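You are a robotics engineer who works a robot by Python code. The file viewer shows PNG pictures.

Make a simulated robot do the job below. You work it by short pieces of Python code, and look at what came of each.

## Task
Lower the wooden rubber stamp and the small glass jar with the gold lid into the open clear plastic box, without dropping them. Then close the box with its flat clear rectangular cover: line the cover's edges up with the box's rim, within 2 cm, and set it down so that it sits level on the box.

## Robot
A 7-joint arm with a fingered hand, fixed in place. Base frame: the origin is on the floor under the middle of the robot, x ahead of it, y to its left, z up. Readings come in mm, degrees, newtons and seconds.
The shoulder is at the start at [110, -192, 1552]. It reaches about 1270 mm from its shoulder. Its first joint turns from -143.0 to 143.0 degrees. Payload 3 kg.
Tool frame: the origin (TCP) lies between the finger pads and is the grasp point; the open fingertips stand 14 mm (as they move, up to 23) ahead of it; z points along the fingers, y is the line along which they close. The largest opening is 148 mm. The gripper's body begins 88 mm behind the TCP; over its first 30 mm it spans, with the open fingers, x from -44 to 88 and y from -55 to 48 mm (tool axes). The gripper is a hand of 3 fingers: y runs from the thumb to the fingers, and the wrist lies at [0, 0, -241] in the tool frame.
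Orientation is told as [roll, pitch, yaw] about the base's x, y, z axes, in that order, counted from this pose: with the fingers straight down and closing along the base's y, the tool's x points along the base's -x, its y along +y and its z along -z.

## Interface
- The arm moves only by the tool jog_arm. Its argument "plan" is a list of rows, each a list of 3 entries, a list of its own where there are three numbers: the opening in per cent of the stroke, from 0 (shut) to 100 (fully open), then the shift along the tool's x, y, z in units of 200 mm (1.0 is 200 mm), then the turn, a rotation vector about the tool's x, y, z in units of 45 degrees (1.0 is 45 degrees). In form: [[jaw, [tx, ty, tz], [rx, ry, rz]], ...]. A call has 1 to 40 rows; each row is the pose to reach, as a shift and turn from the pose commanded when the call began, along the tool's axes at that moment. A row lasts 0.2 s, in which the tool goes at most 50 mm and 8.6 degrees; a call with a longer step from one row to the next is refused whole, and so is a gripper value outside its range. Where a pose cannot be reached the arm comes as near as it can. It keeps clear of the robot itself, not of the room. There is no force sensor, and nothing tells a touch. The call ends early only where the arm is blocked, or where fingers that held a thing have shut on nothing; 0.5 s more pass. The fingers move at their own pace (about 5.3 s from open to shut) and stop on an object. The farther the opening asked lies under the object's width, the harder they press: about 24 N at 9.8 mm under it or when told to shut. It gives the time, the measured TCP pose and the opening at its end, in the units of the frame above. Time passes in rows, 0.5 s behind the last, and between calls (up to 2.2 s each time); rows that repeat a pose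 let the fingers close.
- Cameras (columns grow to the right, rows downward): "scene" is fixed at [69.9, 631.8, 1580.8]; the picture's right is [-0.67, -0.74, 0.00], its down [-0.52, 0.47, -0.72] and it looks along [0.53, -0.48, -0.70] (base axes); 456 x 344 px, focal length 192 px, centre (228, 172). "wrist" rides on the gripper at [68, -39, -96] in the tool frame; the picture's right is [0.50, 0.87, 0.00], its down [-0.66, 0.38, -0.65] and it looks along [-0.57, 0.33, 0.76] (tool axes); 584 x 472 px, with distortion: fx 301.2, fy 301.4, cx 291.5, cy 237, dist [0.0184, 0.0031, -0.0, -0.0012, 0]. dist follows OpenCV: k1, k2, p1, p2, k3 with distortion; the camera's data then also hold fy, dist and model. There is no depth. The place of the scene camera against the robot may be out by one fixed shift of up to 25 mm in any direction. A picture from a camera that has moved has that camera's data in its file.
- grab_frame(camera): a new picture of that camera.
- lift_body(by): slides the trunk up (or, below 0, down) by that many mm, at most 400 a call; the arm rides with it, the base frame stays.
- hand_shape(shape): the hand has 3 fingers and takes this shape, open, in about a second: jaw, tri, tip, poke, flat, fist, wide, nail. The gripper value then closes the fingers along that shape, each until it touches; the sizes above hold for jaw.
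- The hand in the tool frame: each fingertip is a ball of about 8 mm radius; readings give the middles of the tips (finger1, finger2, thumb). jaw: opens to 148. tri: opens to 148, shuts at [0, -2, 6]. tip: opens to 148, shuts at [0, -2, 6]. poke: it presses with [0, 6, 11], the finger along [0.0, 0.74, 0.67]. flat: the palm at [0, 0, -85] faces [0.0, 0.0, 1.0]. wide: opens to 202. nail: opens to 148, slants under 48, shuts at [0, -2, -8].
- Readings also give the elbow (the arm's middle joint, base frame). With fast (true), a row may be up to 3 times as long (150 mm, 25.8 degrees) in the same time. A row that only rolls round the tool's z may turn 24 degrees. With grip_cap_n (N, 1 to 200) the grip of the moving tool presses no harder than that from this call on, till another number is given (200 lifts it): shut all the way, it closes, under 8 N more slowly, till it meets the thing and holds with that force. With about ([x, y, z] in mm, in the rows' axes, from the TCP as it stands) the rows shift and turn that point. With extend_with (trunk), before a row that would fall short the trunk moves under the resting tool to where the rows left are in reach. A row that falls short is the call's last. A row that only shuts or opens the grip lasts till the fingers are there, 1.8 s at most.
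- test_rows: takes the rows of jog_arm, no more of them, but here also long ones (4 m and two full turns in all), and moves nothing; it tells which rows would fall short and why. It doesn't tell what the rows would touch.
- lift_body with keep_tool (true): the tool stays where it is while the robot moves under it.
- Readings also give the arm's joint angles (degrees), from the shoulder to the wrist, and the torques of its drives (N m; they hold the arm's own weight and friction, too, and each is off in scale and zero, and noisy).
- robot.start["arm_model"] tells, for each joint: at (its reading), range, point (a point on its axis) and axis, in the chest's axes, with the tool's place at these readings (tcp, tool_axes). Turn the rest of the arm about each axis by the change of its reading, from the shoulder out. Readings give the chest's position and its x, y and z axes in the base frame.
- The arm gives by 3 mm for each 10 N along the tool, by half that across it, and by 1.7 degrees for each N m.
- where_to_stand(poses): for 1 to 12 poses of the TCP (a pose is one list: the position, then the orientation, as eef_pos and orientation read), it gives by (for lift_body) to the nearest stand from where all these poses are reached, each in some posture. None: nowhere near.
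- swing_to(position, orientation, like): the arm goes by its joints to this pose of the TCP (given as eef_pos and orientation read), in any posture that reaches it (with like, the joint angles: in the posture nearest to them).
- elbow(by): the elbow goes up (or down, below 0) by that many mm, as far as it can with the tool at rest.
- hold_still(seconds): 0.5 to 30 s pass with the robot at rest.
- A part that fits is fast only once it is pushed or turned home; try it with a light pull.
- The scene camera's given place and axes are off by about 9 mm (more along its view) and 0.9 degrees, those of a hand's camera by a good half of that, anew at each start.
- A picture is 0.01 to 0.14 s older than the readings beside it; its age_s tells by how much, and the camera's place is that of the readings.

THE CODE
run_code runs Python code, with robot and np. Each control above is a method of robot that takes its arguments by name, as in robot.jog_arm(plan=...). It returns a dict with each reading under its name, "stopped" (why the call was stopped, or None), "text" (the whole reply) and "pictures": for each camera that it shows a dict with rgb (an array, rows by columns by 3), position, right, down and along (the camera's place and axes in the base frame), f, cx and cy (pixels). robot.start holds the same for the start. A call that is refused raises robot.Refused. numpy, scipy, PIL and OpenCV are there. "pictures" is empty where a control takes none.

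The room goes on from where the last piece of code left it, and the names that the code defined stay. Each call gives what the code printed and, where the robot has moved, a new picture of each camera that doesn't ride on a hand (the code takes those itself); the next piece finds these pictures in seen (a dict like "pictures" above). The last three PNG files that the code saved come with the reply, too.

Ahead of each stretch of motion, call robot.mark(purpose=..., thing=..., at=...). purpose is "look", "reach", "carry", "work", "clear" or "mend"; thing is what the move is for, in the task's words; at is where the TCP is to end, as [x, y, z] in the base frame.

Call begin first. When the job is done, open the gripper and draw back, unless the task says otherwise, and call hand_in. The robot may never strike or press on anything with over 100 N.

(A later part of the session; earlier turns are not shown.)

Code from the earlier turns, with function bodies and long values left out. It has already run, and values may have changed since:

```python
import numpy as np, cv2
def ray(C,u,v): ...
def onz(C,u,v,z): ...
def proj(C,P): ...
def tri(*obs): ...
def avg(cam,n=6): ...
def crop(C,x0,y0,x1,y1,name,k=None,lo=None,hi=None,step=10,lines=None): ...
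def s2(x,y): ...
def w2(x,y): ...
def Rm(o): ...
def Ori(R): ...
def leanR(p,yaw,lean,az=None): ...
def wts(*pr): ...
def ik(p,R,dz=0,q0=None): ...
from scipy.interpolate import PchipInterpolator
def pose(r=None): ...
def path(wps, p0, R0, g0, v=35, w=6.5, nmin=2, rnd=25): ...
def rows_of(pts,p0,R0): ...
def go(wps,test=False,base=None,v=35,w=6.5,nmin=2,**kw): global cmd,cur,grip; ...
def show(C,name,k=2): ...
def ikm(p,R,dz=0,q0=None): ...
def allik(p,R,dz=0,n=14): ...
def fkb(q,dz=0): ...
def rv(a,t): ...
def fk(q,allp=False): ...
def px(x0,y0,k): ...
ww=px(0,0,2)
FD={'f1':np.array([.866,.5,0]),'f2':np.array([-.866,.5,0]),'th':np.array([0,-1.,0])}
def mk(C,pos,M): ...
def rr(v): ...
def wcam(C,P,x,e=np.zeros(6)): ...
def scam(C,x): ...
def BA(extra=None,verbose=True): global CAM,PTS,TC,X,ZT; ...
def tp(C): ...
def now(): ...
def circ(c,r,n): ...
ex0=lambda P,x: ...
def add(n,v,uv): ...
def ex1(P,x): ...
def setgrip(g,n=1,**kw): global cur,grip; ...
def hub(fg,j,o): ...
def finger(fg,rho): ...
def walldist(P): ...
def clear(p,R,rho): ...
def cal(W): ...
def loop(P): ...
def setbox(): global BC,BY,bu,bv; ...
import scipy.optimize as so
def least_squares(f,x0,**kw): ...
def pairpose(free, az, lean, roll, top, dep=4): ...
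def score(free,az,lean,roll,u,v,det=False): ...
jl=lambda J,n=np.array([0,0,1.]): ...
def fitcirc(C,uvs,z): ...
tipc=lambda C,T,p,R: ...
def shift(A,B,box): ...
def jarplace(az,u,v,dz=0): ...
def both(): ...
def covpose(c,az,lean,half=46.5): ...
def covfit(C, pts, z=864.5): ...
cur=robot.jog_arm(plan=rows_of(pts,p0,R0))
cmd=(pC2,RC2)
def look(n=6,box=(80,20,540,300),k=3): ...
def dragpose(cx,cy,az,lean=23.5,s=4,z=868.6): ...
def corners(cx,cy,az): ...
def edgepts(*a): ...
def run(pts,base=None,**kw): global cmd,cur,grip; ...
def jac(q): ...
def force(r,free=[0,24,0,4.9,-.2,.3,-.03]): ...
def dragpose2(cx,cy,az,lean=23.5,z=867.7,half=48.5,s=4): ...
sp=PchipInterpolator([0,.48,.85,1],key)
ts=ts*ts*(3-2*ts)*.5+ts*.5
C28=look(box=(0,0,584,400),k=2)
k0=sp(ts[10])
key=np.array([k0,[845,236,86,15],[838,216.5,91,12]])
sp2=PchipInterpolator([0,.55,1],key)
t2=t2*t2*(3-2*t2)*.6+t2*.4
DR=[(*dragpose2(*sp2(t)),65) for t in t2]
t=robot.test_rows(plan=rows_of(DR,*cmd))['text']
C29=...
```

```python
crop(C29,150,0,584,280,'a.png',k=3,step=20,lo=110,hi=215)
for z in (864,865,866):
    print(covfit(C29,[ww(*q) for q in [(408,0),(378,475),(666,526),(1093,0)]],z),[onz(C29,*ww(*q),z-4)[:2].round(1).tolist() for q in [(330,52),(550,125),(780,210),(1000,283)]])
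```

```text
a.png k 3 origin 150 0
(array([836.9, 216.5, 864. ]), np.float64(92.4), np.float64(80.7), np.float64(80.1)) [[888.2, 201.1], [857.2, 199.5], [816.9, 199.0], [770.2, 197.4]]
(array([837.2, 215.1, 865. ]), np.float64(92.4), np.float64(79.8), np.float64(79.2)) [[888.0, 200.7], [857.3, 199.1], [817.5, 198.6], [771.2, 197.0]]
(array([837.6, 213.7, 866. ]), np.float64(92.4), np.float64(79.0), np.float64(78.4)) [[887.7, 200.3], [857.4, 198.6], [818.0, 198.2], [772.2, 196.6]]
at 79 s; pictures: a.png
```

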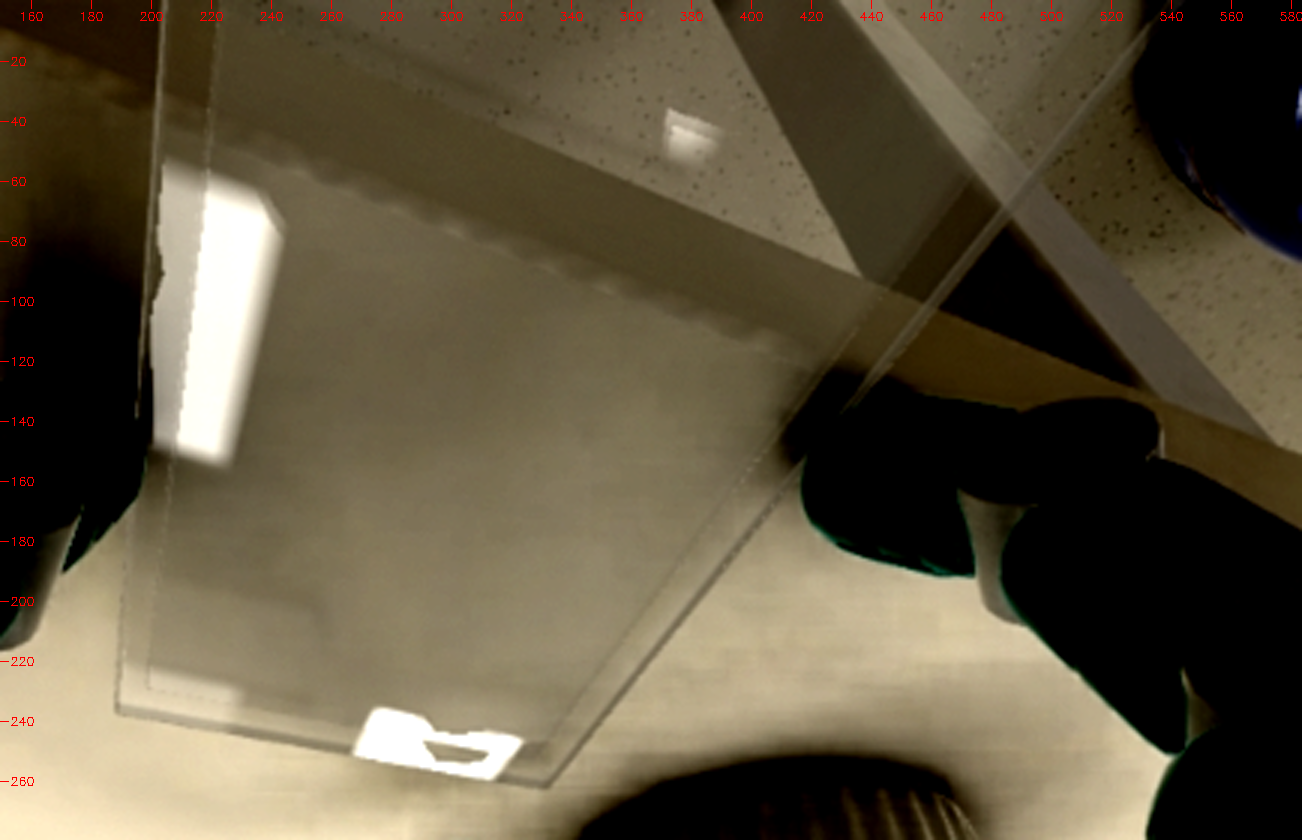

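```python
RV=Rm([0,0,1.5]);pV=np.array([839.,161,869])
robot.mark(purpose='reach',thing='flat clear rectangular cover',at=[839,161,869])
p0,R0=cmd
pts=[(p0+[0,0,2],R0,67),(p0+[0,0,6],R0,69.5)]+path([(p0+[0,-3,20],R0,70,8),(pV+[0,4,30],RV,70,20),(pV+[0,0,20],RV,70,8)],p0+[0,0,6],R0,69.5)
t=robot.test_rows(plan=rows_of(pts+[(pV,RV,70)],*cmd))['text'];print(t)
print([round(min((p+R@(FD[f]*59+[0,0,6]))[2] for f in FD)) for p,R,g in pts],[round(min(np.linalg.norm((p+R@(FD[f]*65))[:2]-[731,310]) for f in FD)) for p,R,g in pts])
if t.startswith('every'):
    run(pts)
    C30=look(box=(0,0,584,472),k=2)
    crop(C30,0,0,584,472,'b.png',k=2,step=20,lines=[loop(corners(837,216,92.4)-[0,0,.5])])
```

```text
every row is in reach
fingertips at the last pose, as now bent (base frame): [[792.0, 188.0, 864.0], [883.0, 190.0, 863.0], [839.0, 105.0, 862.0]]
[869, 873, 876, 881, 885, 887, 887, 887, 887, 888, 888, 889, 889, 890, 891, 892, 891, 889, 885, 883] [77, 77, 77, 78, 81, 86, 94, 103, 112, 121, 125, 124, 123, 123, 123, 123, 124, 126, 128, 128]
t: 84.9
eef_pos: [837.3, 161.3, 888.0]
orientation: [0.1, 0.1, 1.5]
gripper_width: 102.0
shape: jaw
fingertips: [[50.3, 29.6, 6.2], [-50.8, 30.1, 6.3], [0.6, -59.4, 6.2]]
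joint angles: [-5.1, 36.8, -15.5, -7.8, 10.6, -25.5, -59.6]
joint torques: [0.08, 21.61, 2.6, 4.0, -0.06, 0.08, -0.04]
elbow: [632.6, 36.5, 1285.1]
joints allow a turn about the tool's z of: [230.0, -110.0]
trunk travel left (down, up): [-488.0, 402.0]
chest position: [2.9, -0.5, 1285.6]
chest axes: [[1.0, 0.0, -0.0023], [0.0, 1.0, 0.0004], [0.0023, -0.0004, 1.0]]
[837.3 160.9 887.9] [0.1 0.2 1.5] [[786.2, 189.1, 881.8], [887.3, 192.3, 881.5], [838.3, 101.5, 881.5]]
a.png k 2 origin 0 0
b.png k 2 origin 0 0
at 85 s; pictures: scene, a.png, b.png
```

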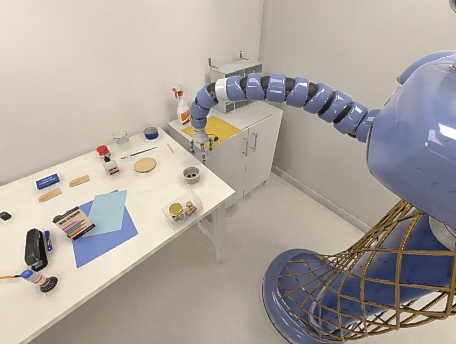

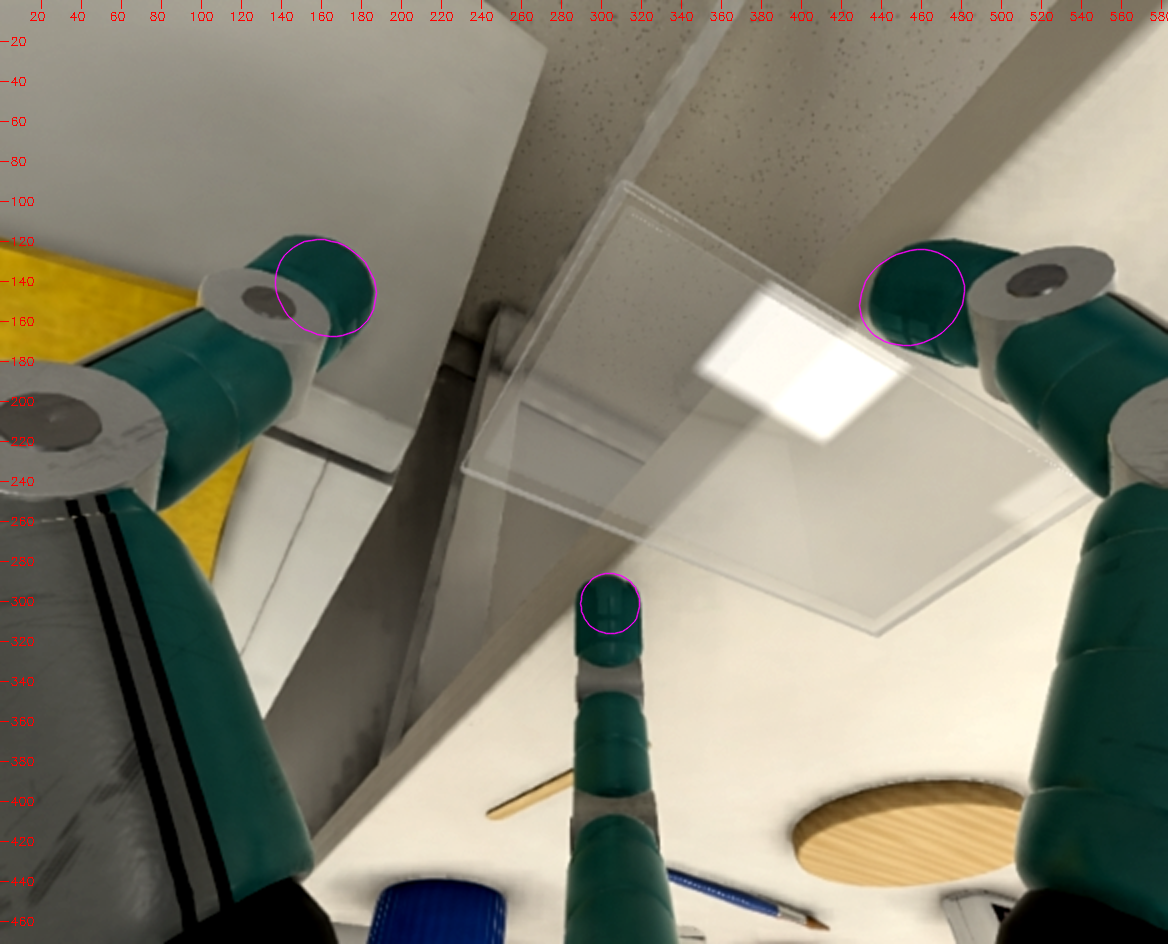

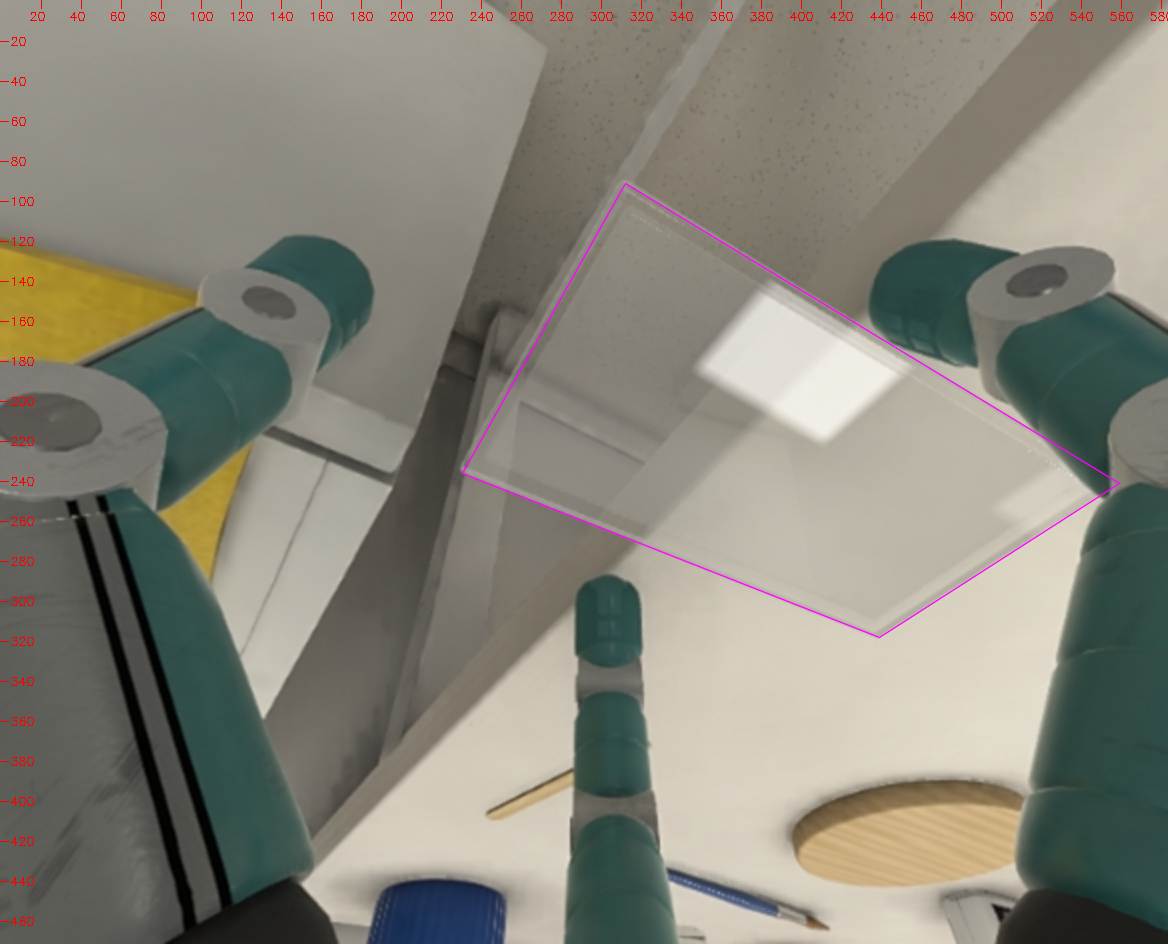

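```python
p0,R0=cmd;pm=both()[0];tgt=p0+np.array([838.7,158.2,869.5])-pm
pts=path([([tgt[0],tgt[1],tgt[2]+11],R0,72.5,4),(tgt,R0,72.5,4)],p0,R0,70)
run(pts)
C31=look(box=(80,60,584,400),k=2);print(force(cur,[0,21.6,2.6,4,0,.1,0]))
```

```text
t: 86.7
eef_pos: [839.5, 158.7, 870.8]
orientation: [0.1, 0.1, 1.5]
gripper_width: 106.7
shape: jaw
fingertips: [[53.1, 30.3, 5.8], [-53.1, 30.4, 6.1], [-0.2, -61.9, 6.1]]
joint angles: [3.7, 33.2, -20.3, -2.6, 6.2, -29.0, -55.2]
joint torques: [-0.35, 21.01, 1.86, 4.47, -0.08, 0.04, -0.07]
elbow: [631.1, 10.8, 1233.2]
joints allow a turn about the tool's z of: [240.0, -110.0]
trunk travel left (down, up): [-488.0, 402.0]
chest position: [2.9, -0.6, 1286.2]
chest axes: [[1.0, -0.0001, -0.0023], [0.0001, 1.0, 0.0005], [0.0023, -0.0005, 1.0]]
[839.4 158.3 869.8] [0.1 0.1 1.5] [[785.5, 187.3, 864.2], [891.7, 190.1, 863.7], [841.2, 96.5, 863.7]]
a.png k 2 origin 80 60
[ 0.2 -0.6  0.1]
at 87 s; pictures: scene, a.png
```

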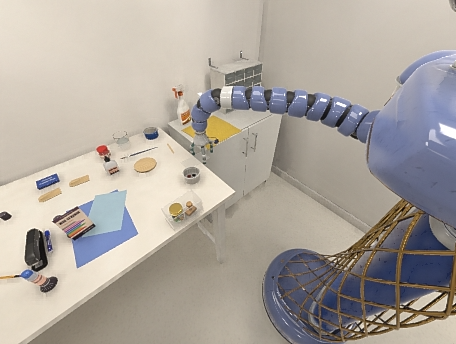

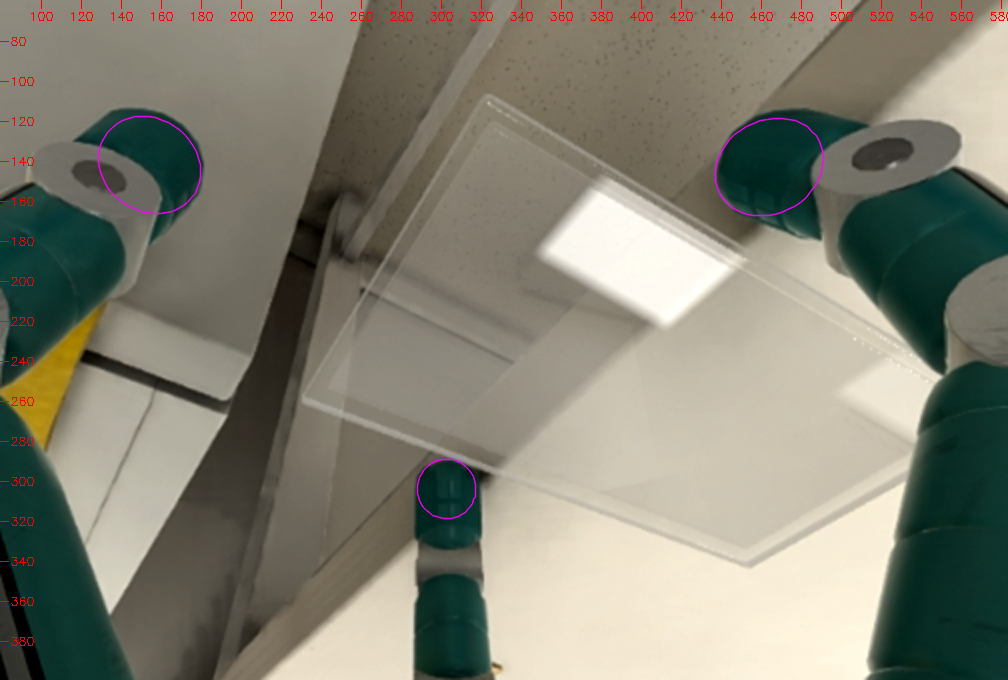

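```python
p0,R0=cmd
run([(p0+[0,.5,-.8],R0,69),(p0+[-.3,2,-1.5],R0,65),(p0+[-.3,3,-1.5],R0,61),(p0+[-.3,3,-1.5],R0,12)],grip_cap_n=9)
C32=look(box=(80,60,584,400),k=2);print(force(cur,[0,21.6,2.6,4,0,.1,0]))
```

```text
t: 89.3
eef_pos: [840.1, 161.6, 866.6]
orientation: [0.1, 0.1, 1.5]
gripper_width: 49.2
shape: jaw
fingertips: [[36.6, 19.8, 4.1], [-38.8, 21.0, 5.5], [-0.3, -15.7, 3.0]]
joint angles: [3.2, 33.1, -20.1, -2.5, 5.9, -29.0, -55.1]
joint torques: [0.71, 21.24, 1.6, 4.68, 0.01, 0.1, -0.07]
elbow: [630.0, 12.6, 1231.6]
joints allow a turn about the tool's z of: [240.0, -110.0]
trunk travel left (down, up): [-488.0, 402.0]
chest position: [2.9, -0.6, 1286.2]
chest axes: [[1.0, 0.0, -0.0023], [0.0, 1.0, 0.0005], [0.0023, -0.0005, 1.0]]
[839.4 161.  867.5] [0.1 0.1 1.5] [[802.3, 179.8, 863.5], [877.7, 183.0, 862.0], [840.2, 145.3, 864.5]]
a.png k 2 origin 80 60
[ 0.1 -0.4  0. ]
at 89 s; pictures: scene, a.png
```

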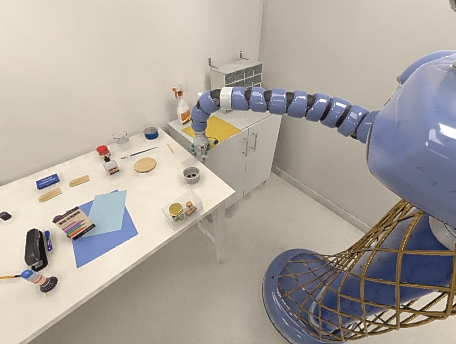

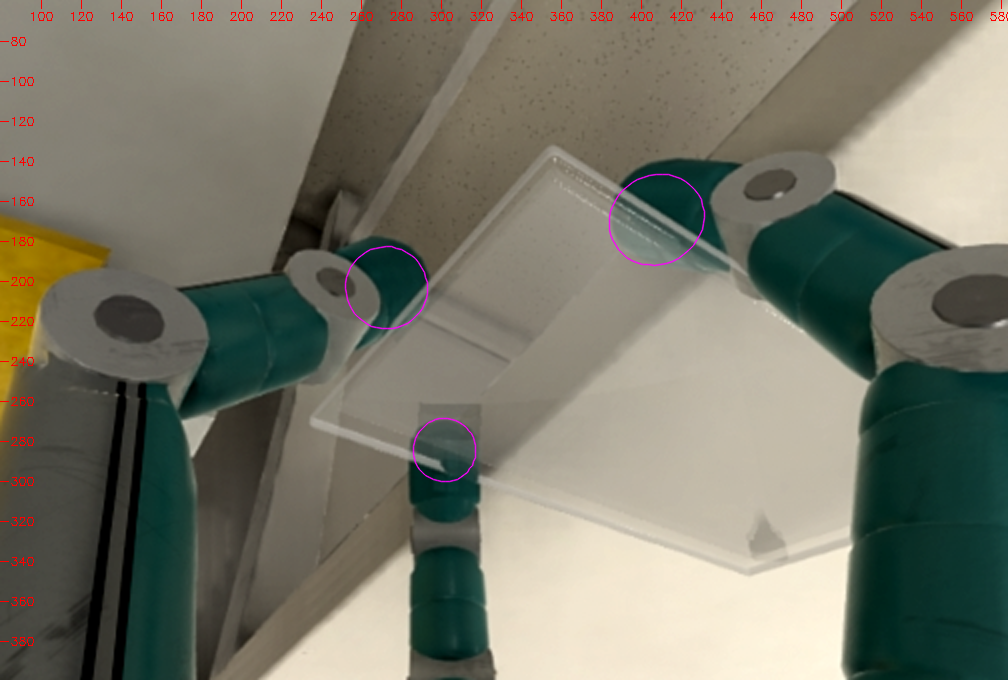

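```python
crop(C32,210,110,540,370,'a.png',k=4,step=20,lo=20,hi=235)
S=scam(avg('scene',2),X);crop(S,165,125,225,185,'b.png',k=16)
q2=px(80,60,2)
CM=np.array([[-75,40,0],[-75,-40,0],[75,-40,0],[75,40,0.]])
def pnp(C,cor,lines,x0):
    def f(x):
        P=x[:3]+CM@(rr([x[3],x[4],0])@rr([0,0,x[5]])).T;uv=proj(C,P);r=[]
        for i,o in cor.items(): r+=list(uv[i]-o)
        for (i,j),o in lines:
            a,d=ray(C,*o);n=np.cross(P[i]-a,P[j]-a);r.append(301*d@n/np.linalg.norm(n))
        return r
    s=so.least_squares(f,x0);x=s.x;P=x[:3]+CM@(rr([x[3],x[4],0])@rr([0,0,x[5]])).T
    print(x,'rms',np.sqrt(np.mean(s.fun**2)).round(2));print(P);return x,P
x31,P31=pnp(C31,{0:q2(488,98),1:q2(302,402),2:q2(749,568)},[((0,3),q2(930,380)),((2,3),q2(900,484))],[837,216,864,0,0,92])
x32,P32=pnp(C32,{0:q2(553,150),1:q2(310,422),2:q2(750,575)},[((0,3),q2(740,272)),((2,3),q2(848,547))],[837,216,864,0,0,92])
```

```text
a.png k 4 origin 210 110
b.png k 16 origin 165 125
[839.  216.2 864.    0.6   0.1  91.9] rms 1.48
[[801.5 139.9 863.3]
 [881.5 142.6 863.2]
 [876.4 292.5 864.8]
 [796.4 289.8 864.9]]
[836.5 221.7 874.5  -2.8   9.6  89.6] rms 0.27
[[796.9 147.2 885. ]
 [875.7 146.3 871.6]
 [876.1 296.1 864.1]
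 [797.2 297.  877.4]]
at 89 s; pictures: a.png, b.png
```

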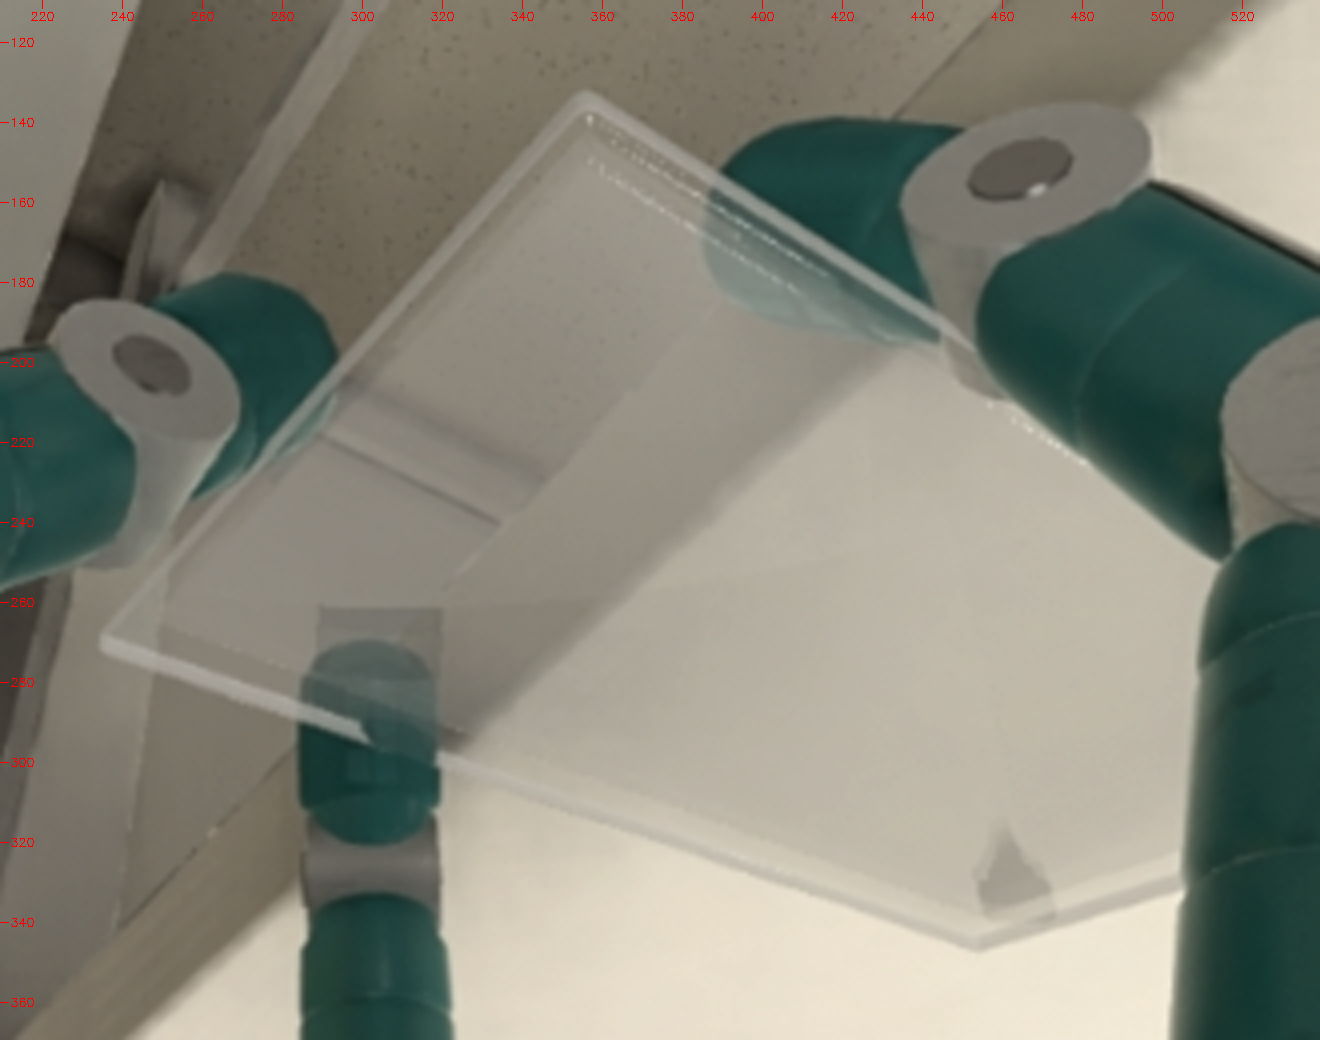

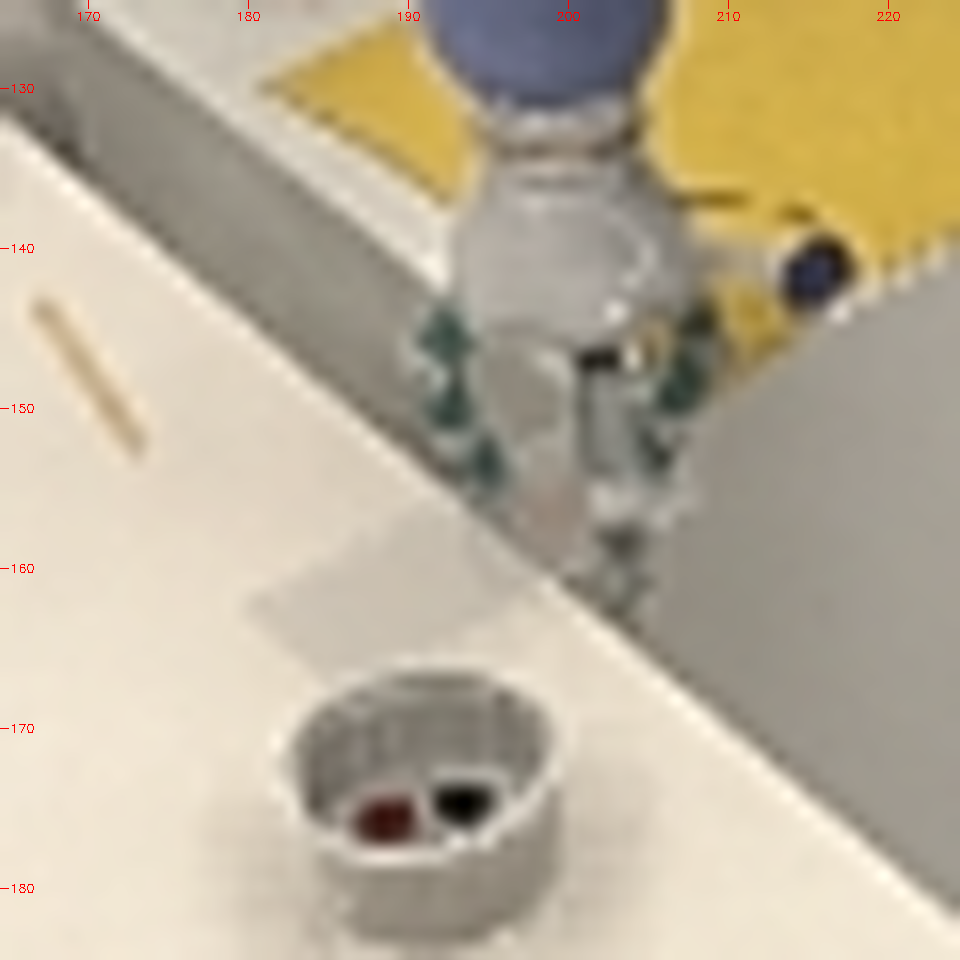

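```python
robot.mark(purpose='mend',thing='flat clear rectangular cover',at=[839,160,869])
p0,R0=cmd
run([(p0,R0,30),(p0,R0,36),(p0,R0,41),(p0,R0,45),(p0,R0,49),(p0,R0,52),(p0,R0,55),(p0,R0,58),(p0,R0,61),(p0+[0,-.5,0],R0,64),(p0+[0,-1,.5],R0,67),(p0+[0,-1.5,1],R0,69.5)])
C33=look(box=(80,60,584,400),k=2);print(force(cur,[0,21.6,2.6,4,0,.1,0]))
crop(C33,210,90,584,370,'b.png',k=3,step=20,lo=20,hi=235)
```

```text
t: 98.8
eef_pos: [838.9, 160.1, 869.5]
orientation: [0.1, 0.1, 1.5]
gripper_width: 101.2
shape: jaw
fingertips: [[50.9, 29.8, 5.8], [-49.9, 29.1, 6.0], [-0.2, -58.7, 6.8]]
joint angles: [3.6, 33.2, -20.3, -2.6, 6.2, -29.0, -55.2]
joint torques: [0.41, 21.34, 1.27, 4.59, 0.04, 0.05, -0.09]
elbow: [635.2, 11.4, 1231.9]
joints allow a turn about the tool's z of: [240.0, -110.0]
trunk travel left (down, up): [-488.0, 402.0]
chest position: [2.9, -0.6, 1286.2]
chest axes: [[1.0, 0.0, -0.0023], [0.0, 1.0, 0.0005], [0.0023, -0.0005, 1.0]]
[839.2 159.2 869.1] [0.1 0.2 1.5] [[787.5, 187.7, 863.4], [888.3, 189.6, 863.0], [840.9, 100.5, 862.2]]
a.png k 2 origin 80 60
[ 0.4 -0.5 -0.2]
b.png k 3 origin 210 90
at 99 s; pictures: scene, a.png, b.png
```

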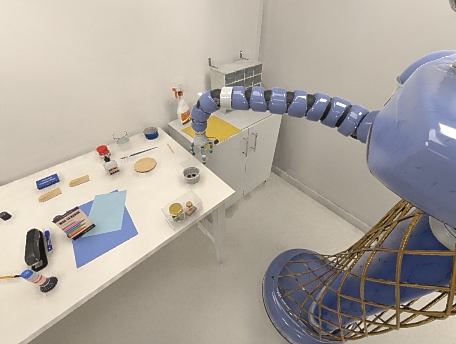

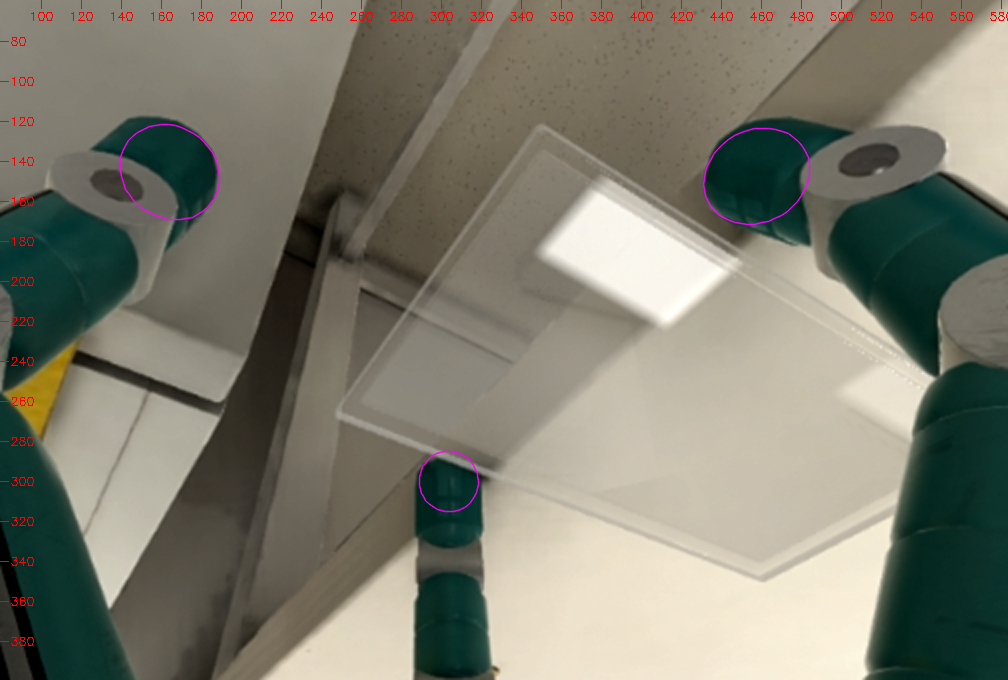

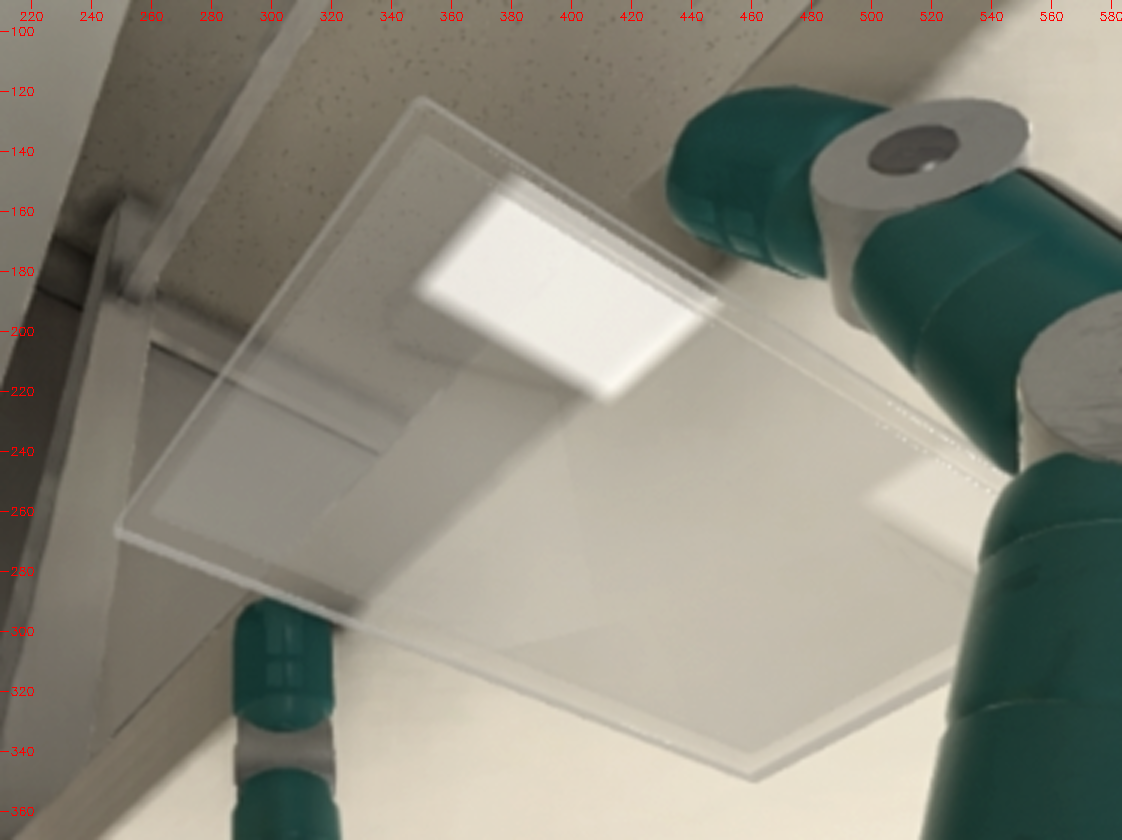

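```python
q3=px(210,90,3)
x33,P33=pnp(C33,{0:q3(421,99),1:q3(115,535),2:q3(756,782)},[((0,3),q3(1000,480)),((2,3),q3(950,682))],[837,216,864,0,0,92])
p0,R0=cmd
run([(p0+[-.3,1,1.5],R0,66),(p0+[-.5,3,1.5],R0,62),(p0+[-.5,4,1.5],R0,57)],grip_cap_n=10)
C34=look(box=(210,90,584,370),k=3);print(force(cur,[0,21.6,2.6,4,0,.1,0]))
```

```text
[838.8 226.4 864.1   0.5  -0.5  91.1] rms 1.01
[[800.2 150.7 863. ]
 [880.2 152.2 863.7]
 [877.4 302.2 865.1]
 [797.5 300.7 864.4]]
t: 99.9
eef_pos: [838.4, 163.2, 870.2]
orientation: [0.1, 0.1, 1.5]
gripper_width: 87.8
shape: jaw
fingertips: [[45.5, 24.7, 6.5], [-46.8, 24.8, 5.7], [0.3, -51.4, 6.6]]
joint angles: [2.8, 33.0, -20.0, -2.4, 5.8, -29.2, -55.0]
joint torques: [-0.14, 20.73, 1.9, 4.13, -0.15, -0.04, -0.02]
elbow: [630.3, 11.8, 1233.2]
joints allow a turn about the tool's z of: [240.0, -110.0]
trunk travel left (down, up): [-488.0, 402.0]
chest position: [2.9, -0.6, 1286.2]
chest axes: [[1.0, 0.0, -0.0023], [0.0, 1.0, 0.0005], [0.0023, -0.0005, 1.0]]
[838.8 163.  870.9] [0.1 0.1 1.5] [[792.7, 186.5, 864.5], [885.0, 189.0, 865.1], [839.8, 111.6, 864.2]]
a.png k 3 origin 210 90
[ 0.2 -0.4  0.2]
at 101 s; pictures: scene, a.png
```

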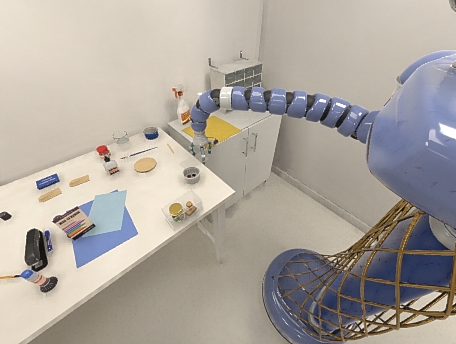

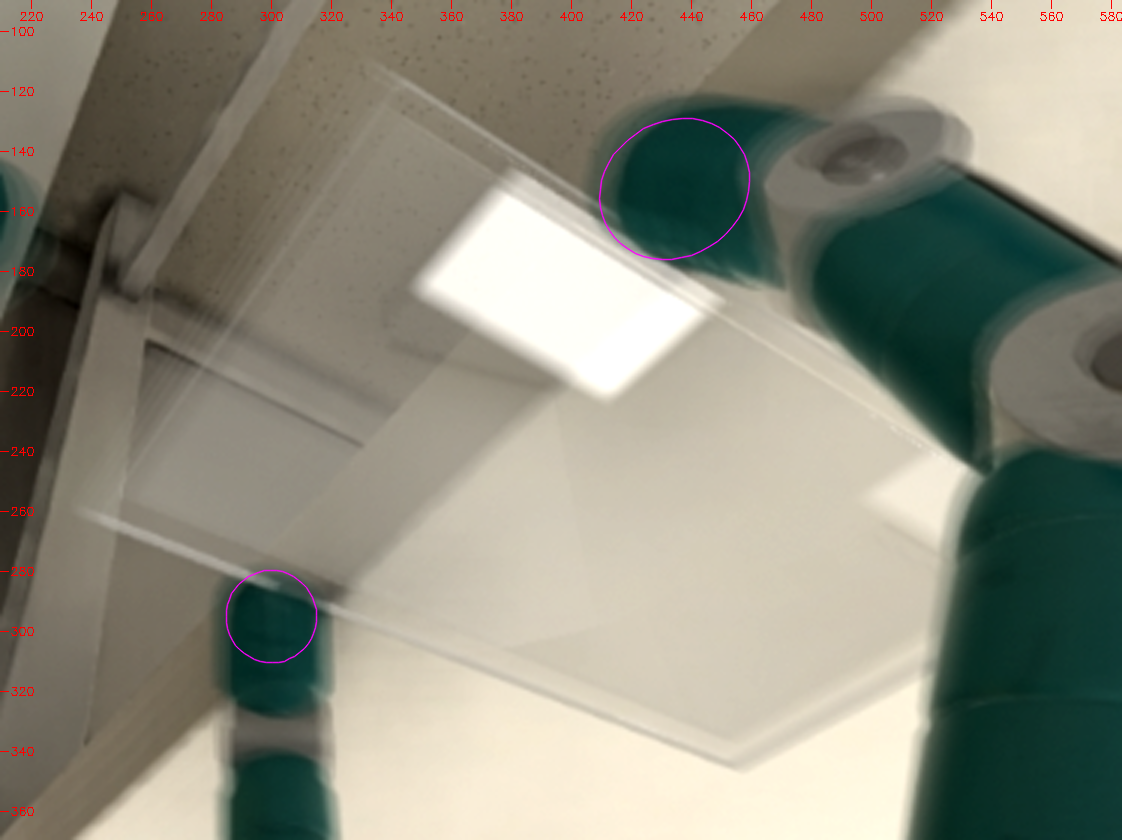

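```python
C34=look(box=(210,70,584,370),k=3)
```

```text
[838.8 163.  870.9] [0.1 0.1 1.5] [[792.7, 186.5, 864.5], [885.0, 189.0, 865.1], [839.8, 111.6, 864.2]]
a.png k 3 origin 210 70
at 101 s; pictures: a.png
```

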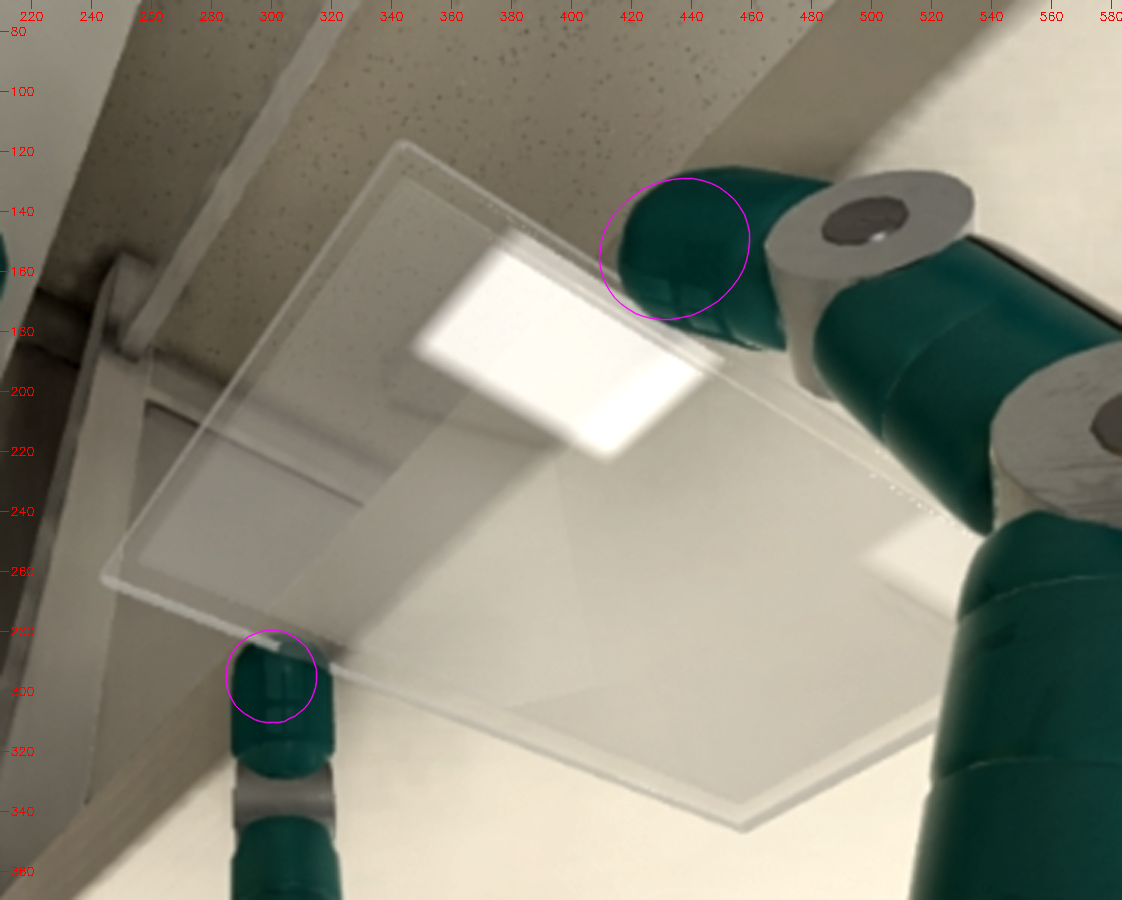

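```python
q4=px(210,70,3)
x34,P34=pnp(C34,{0:q4(403,142),1:q4(101,582),2:q4(745,832)},[((0,3),q4(960,517)),((2,3),q4(935,732))],[837,216,864,0,0,92])
robot.mark(purpose='carry',thing='flat clear rectangular cover',at=[566,398,950])
p0,R0=cmd
run([(p0+[0,0,1.5],R0,57),(p0+[0,0,3.5],R0,57),(p0+[0,0,5],R0,57)])
_=avg('wrist',4)
C35=look(box=(210,70,584,370),k=3)
```

```text
[838.6 227.7 864.6   0.5  -0.3  90.9] rms 1.31
[[799.8 152.  863.7]
 [879.8 153.3 864.1]
 [877.4 303.3 865.5]
 [797.4 302.  865. ]]
t: 101.8
eef_pos: [838.1, 163.6, 875.3]
orientation: [0.0, 0.1, 1.5]
gripper_width: 86.4
shape: jaw
fingertips: [[46.2, 26.3, 5.8], [-46.8, 24.8, 5.7], [0.4, -50.2, 5.9]]
joint angles: [3.1, 33.2, -20.2, -2.3, 6.1, -29.3, -54.9]
joint torques: [-0.14, 21.55, 1.36, 4.98, -0.11, 0.24, -0.04]
elbow: [629.4, 12.2, 1233.9]
joints allow a turn about the tool's z of: [240.0, -110.0]
trunk travel left (down, up): [-488.0, 402.0]
chest position: [2.9, -0.6, 1286.2]
chest axes: [[1.0, 0.0, -0.0023], [0.0, 1.0, 0.0004], [0.0023, -0.0004, 1.0]]
[838.6 163.1 875. ] [0.  0.1 1.4] [[791.8, 188.2, 869.3], [884.8, 189.1, 869.2], [839.5, 112.9, 869.1]]
a.png k 3 origin 210 70
at 102 s; pictures: scene, a.png
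```

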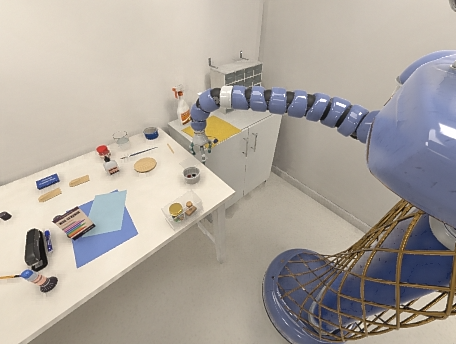

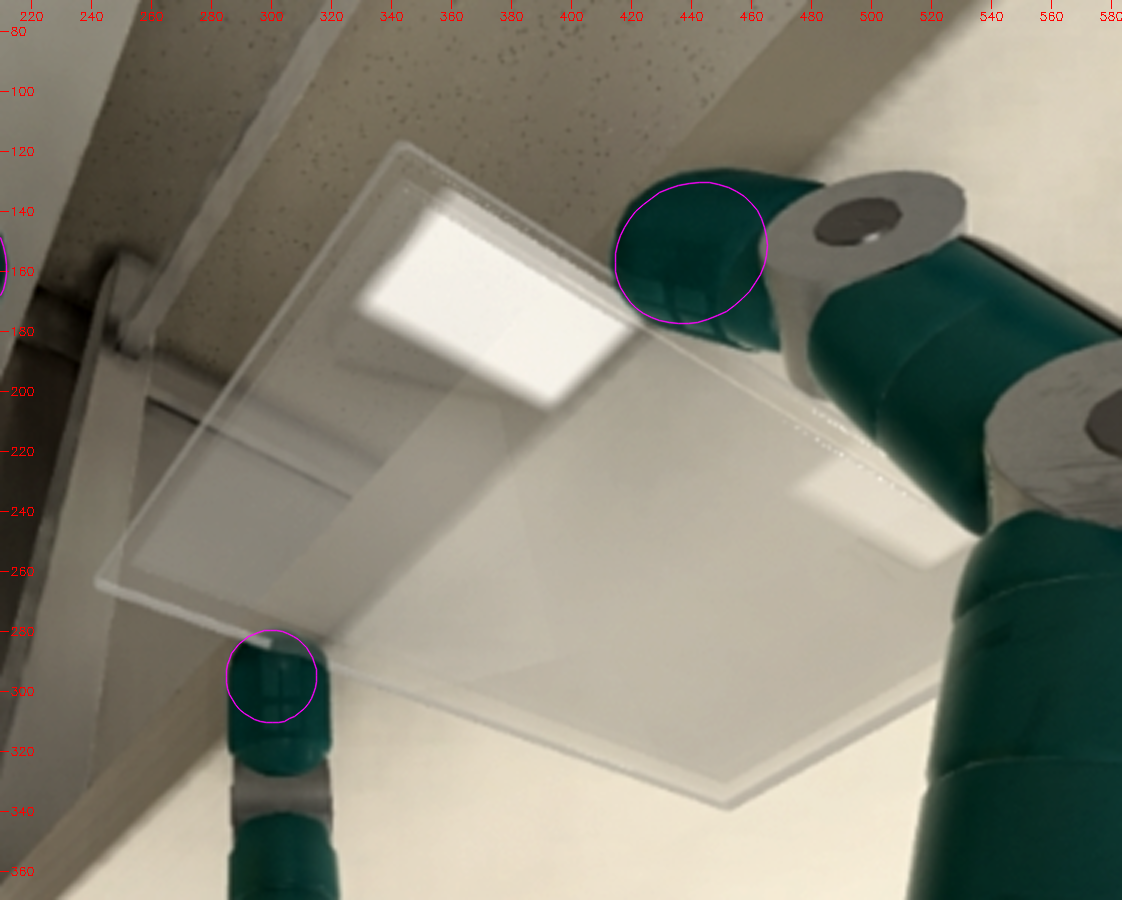

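```python
def glint(C):
    g=cv2.GaussianBlur(C['rgb'].astype(np.float32).mean(2),(0,0),1)[100:240,280:460];m=(g>g[:,:130].max()-12).astype(np.uint8)
    n,l,s,c=cv2.connectedComponentsWithStats(m);i=1+np.argmax(s[1:,4]);ys,xs=np.nonzero(l==i);j=np.argmin(xs);return xs[j]+280,ys[j]+100
p0,R0=cmd
setgrip(50,grip_cap_n=16)
_=avg('wrist',8);W=avg('wrist',3);crop(W,210,70,584,370,'b.png',k=3,step=20,lo=40,hi=225);print(glint(C34),glint(C35),glint(W))
run([(p0+[0,0,1.5],R0,50),(p0+[0,0,3],R0,50),(p0+[0,0,4],R0,50)])
_=avg('wrist',4)
C36=look(box=(210,70,584,370),k=3);print(glint(C36))
```

```text
t: 103.4
eef_pos: [838.1, 163.6, 875.4]
orientation: [0.0, 0.1, 1.5]
gripper_width: 81.7
shape: jaw
fingertips: [[45.4, 24.6, 5.9], [-45.3, 25.2, 5.5], [0.1, -45.3, 5.2]]
joint angles: [3.1, 33.2, -20.2, -2.3, 6.1, -29.3, -54.9]
joint torques: [-0.34, 21.5, 1.65, 4.7, -0.04, 0.19, -0.04]
elbow: [629.4, 12.2, 1233.9]
joints allow a turn about the tool's z of: [240.0, -110.0]
trunk travel left (down, up): [-488.0, 402.0]
chest position: [2.9, -0.6, 1286.2]
chest axes: [[1.0, 0.0, -0.0024], [0.0, 1.0, 0.0005], [0.0024, -0.0005, 1.0]]
b.png k 3 origin 210 70
(np.int64(401), np.int64(209)) (np.int64(336), np.int64(168)) (np.int64(336), np.int64(170))
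t: 106.5
eef_pos: [838.2, 163.6, 879.2]
orientation: [0.0, 0.1, 1.5]
gripper_width: 79.3
shape: jaw
fingertips: [[43.9, 22.8, 5.7], [-43.8, 22.8, 6.0], [0.1, -45.3, 5.2]]
joint angles: [3.3, 33.3, -20.3, -2.3, 6.4, -29.4, -54.8]
joint torques: [-0.04, 21.51, 1.66, 5.11, 0.0, 0.27, -0.06]
elbow: [631.6, 8.4, 1237.1]
joints allow a turn about the tool's z of: [240.0, -110.0]
trunk travel left (down, up): [-488.0, 402.0]
chest position: [2.9, -0.6, 1286.2]
chest axes: [[1.0, 0.0, -0.0023], [0.0, 1.0, 0.0005], [0.0023, -0.0005, 1.0]]
[838.5 163.4 879.4] [0.  0.1 1.5] [[794.0, 185.1, 873.8], [881.7, 187.4, 873.3], [839.6, 118.2, 874.2]]
a.png k 3 origin 210 70
(np.int64(322), np.int64(158))
at 106 s; pictures: scene, b.png, a.png
```

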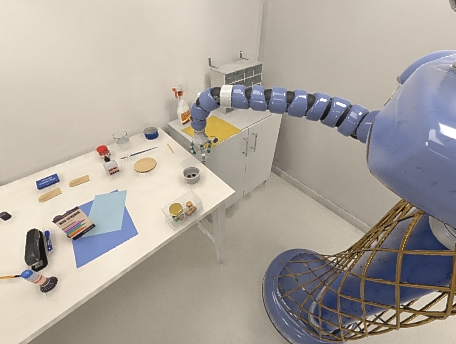

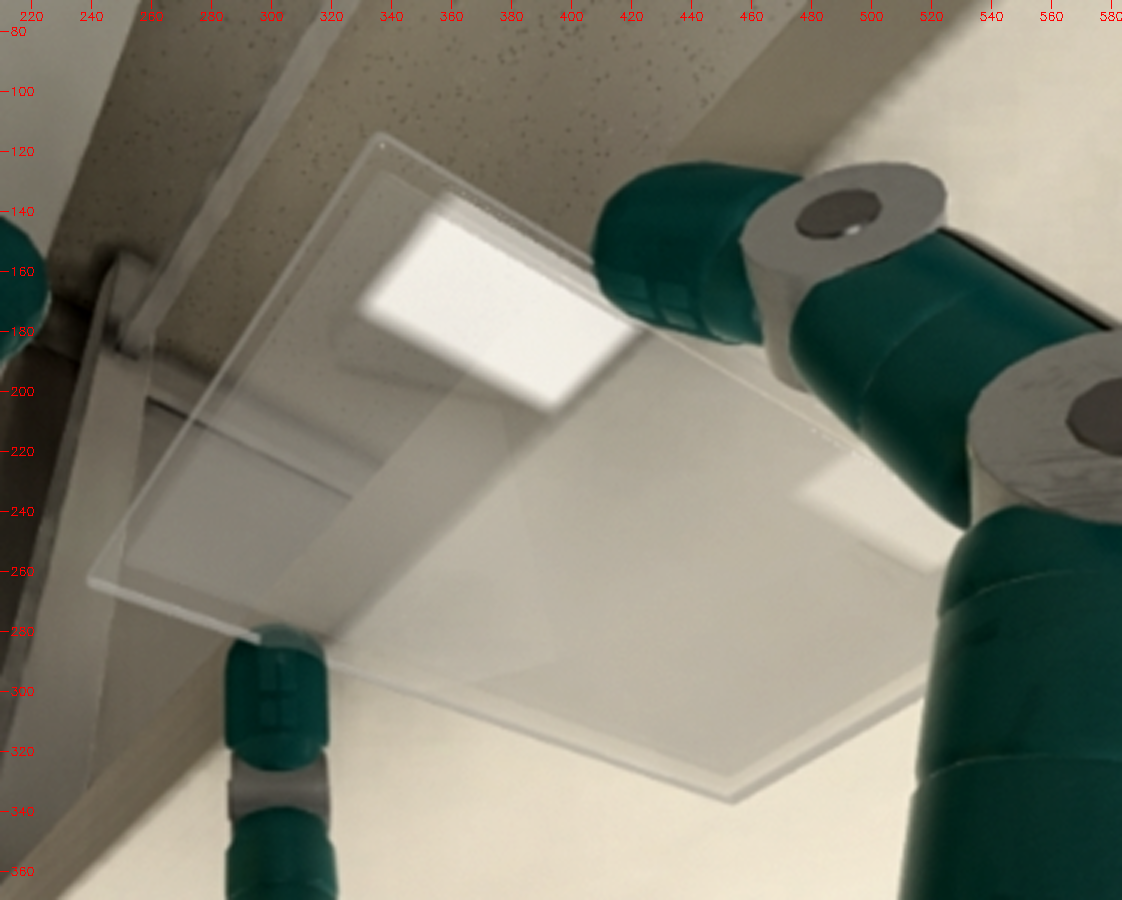

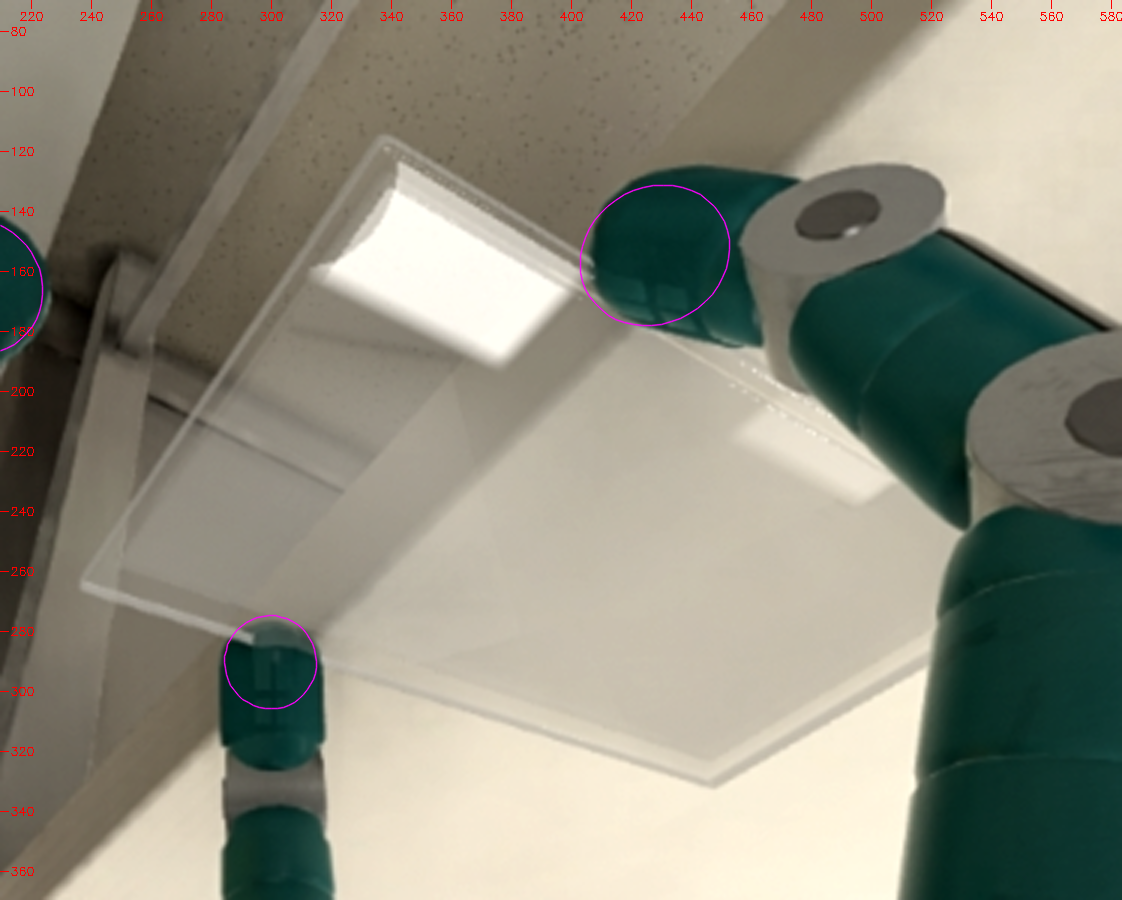

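```python
x36,P36=pnp(C36,{0:q4(384,136),1:q4(80,586),2:q4(713,787)},[((0,3),q4(890,470)),((2,3),q4(915,663))],[837,216,864,0,0,92])
crop(C30,0,100,260,380,'a.png',k=4)
crop(C33,0,100,260,400,'b.png',k=4)
```

```text
[839.1 225.2 868.3  -4.2  -1.3  90.6] rms 1.6
[[799.9 149.9 873. ]
 [879.9 150.8 874.8]
 [878.4 300.4 863.6]
 [798.4 299.5 861.9]]
a.png k 4 origin 0 100
b.png k 4 origin 0 100
at 106 s; pictures: a.png, b.png
```

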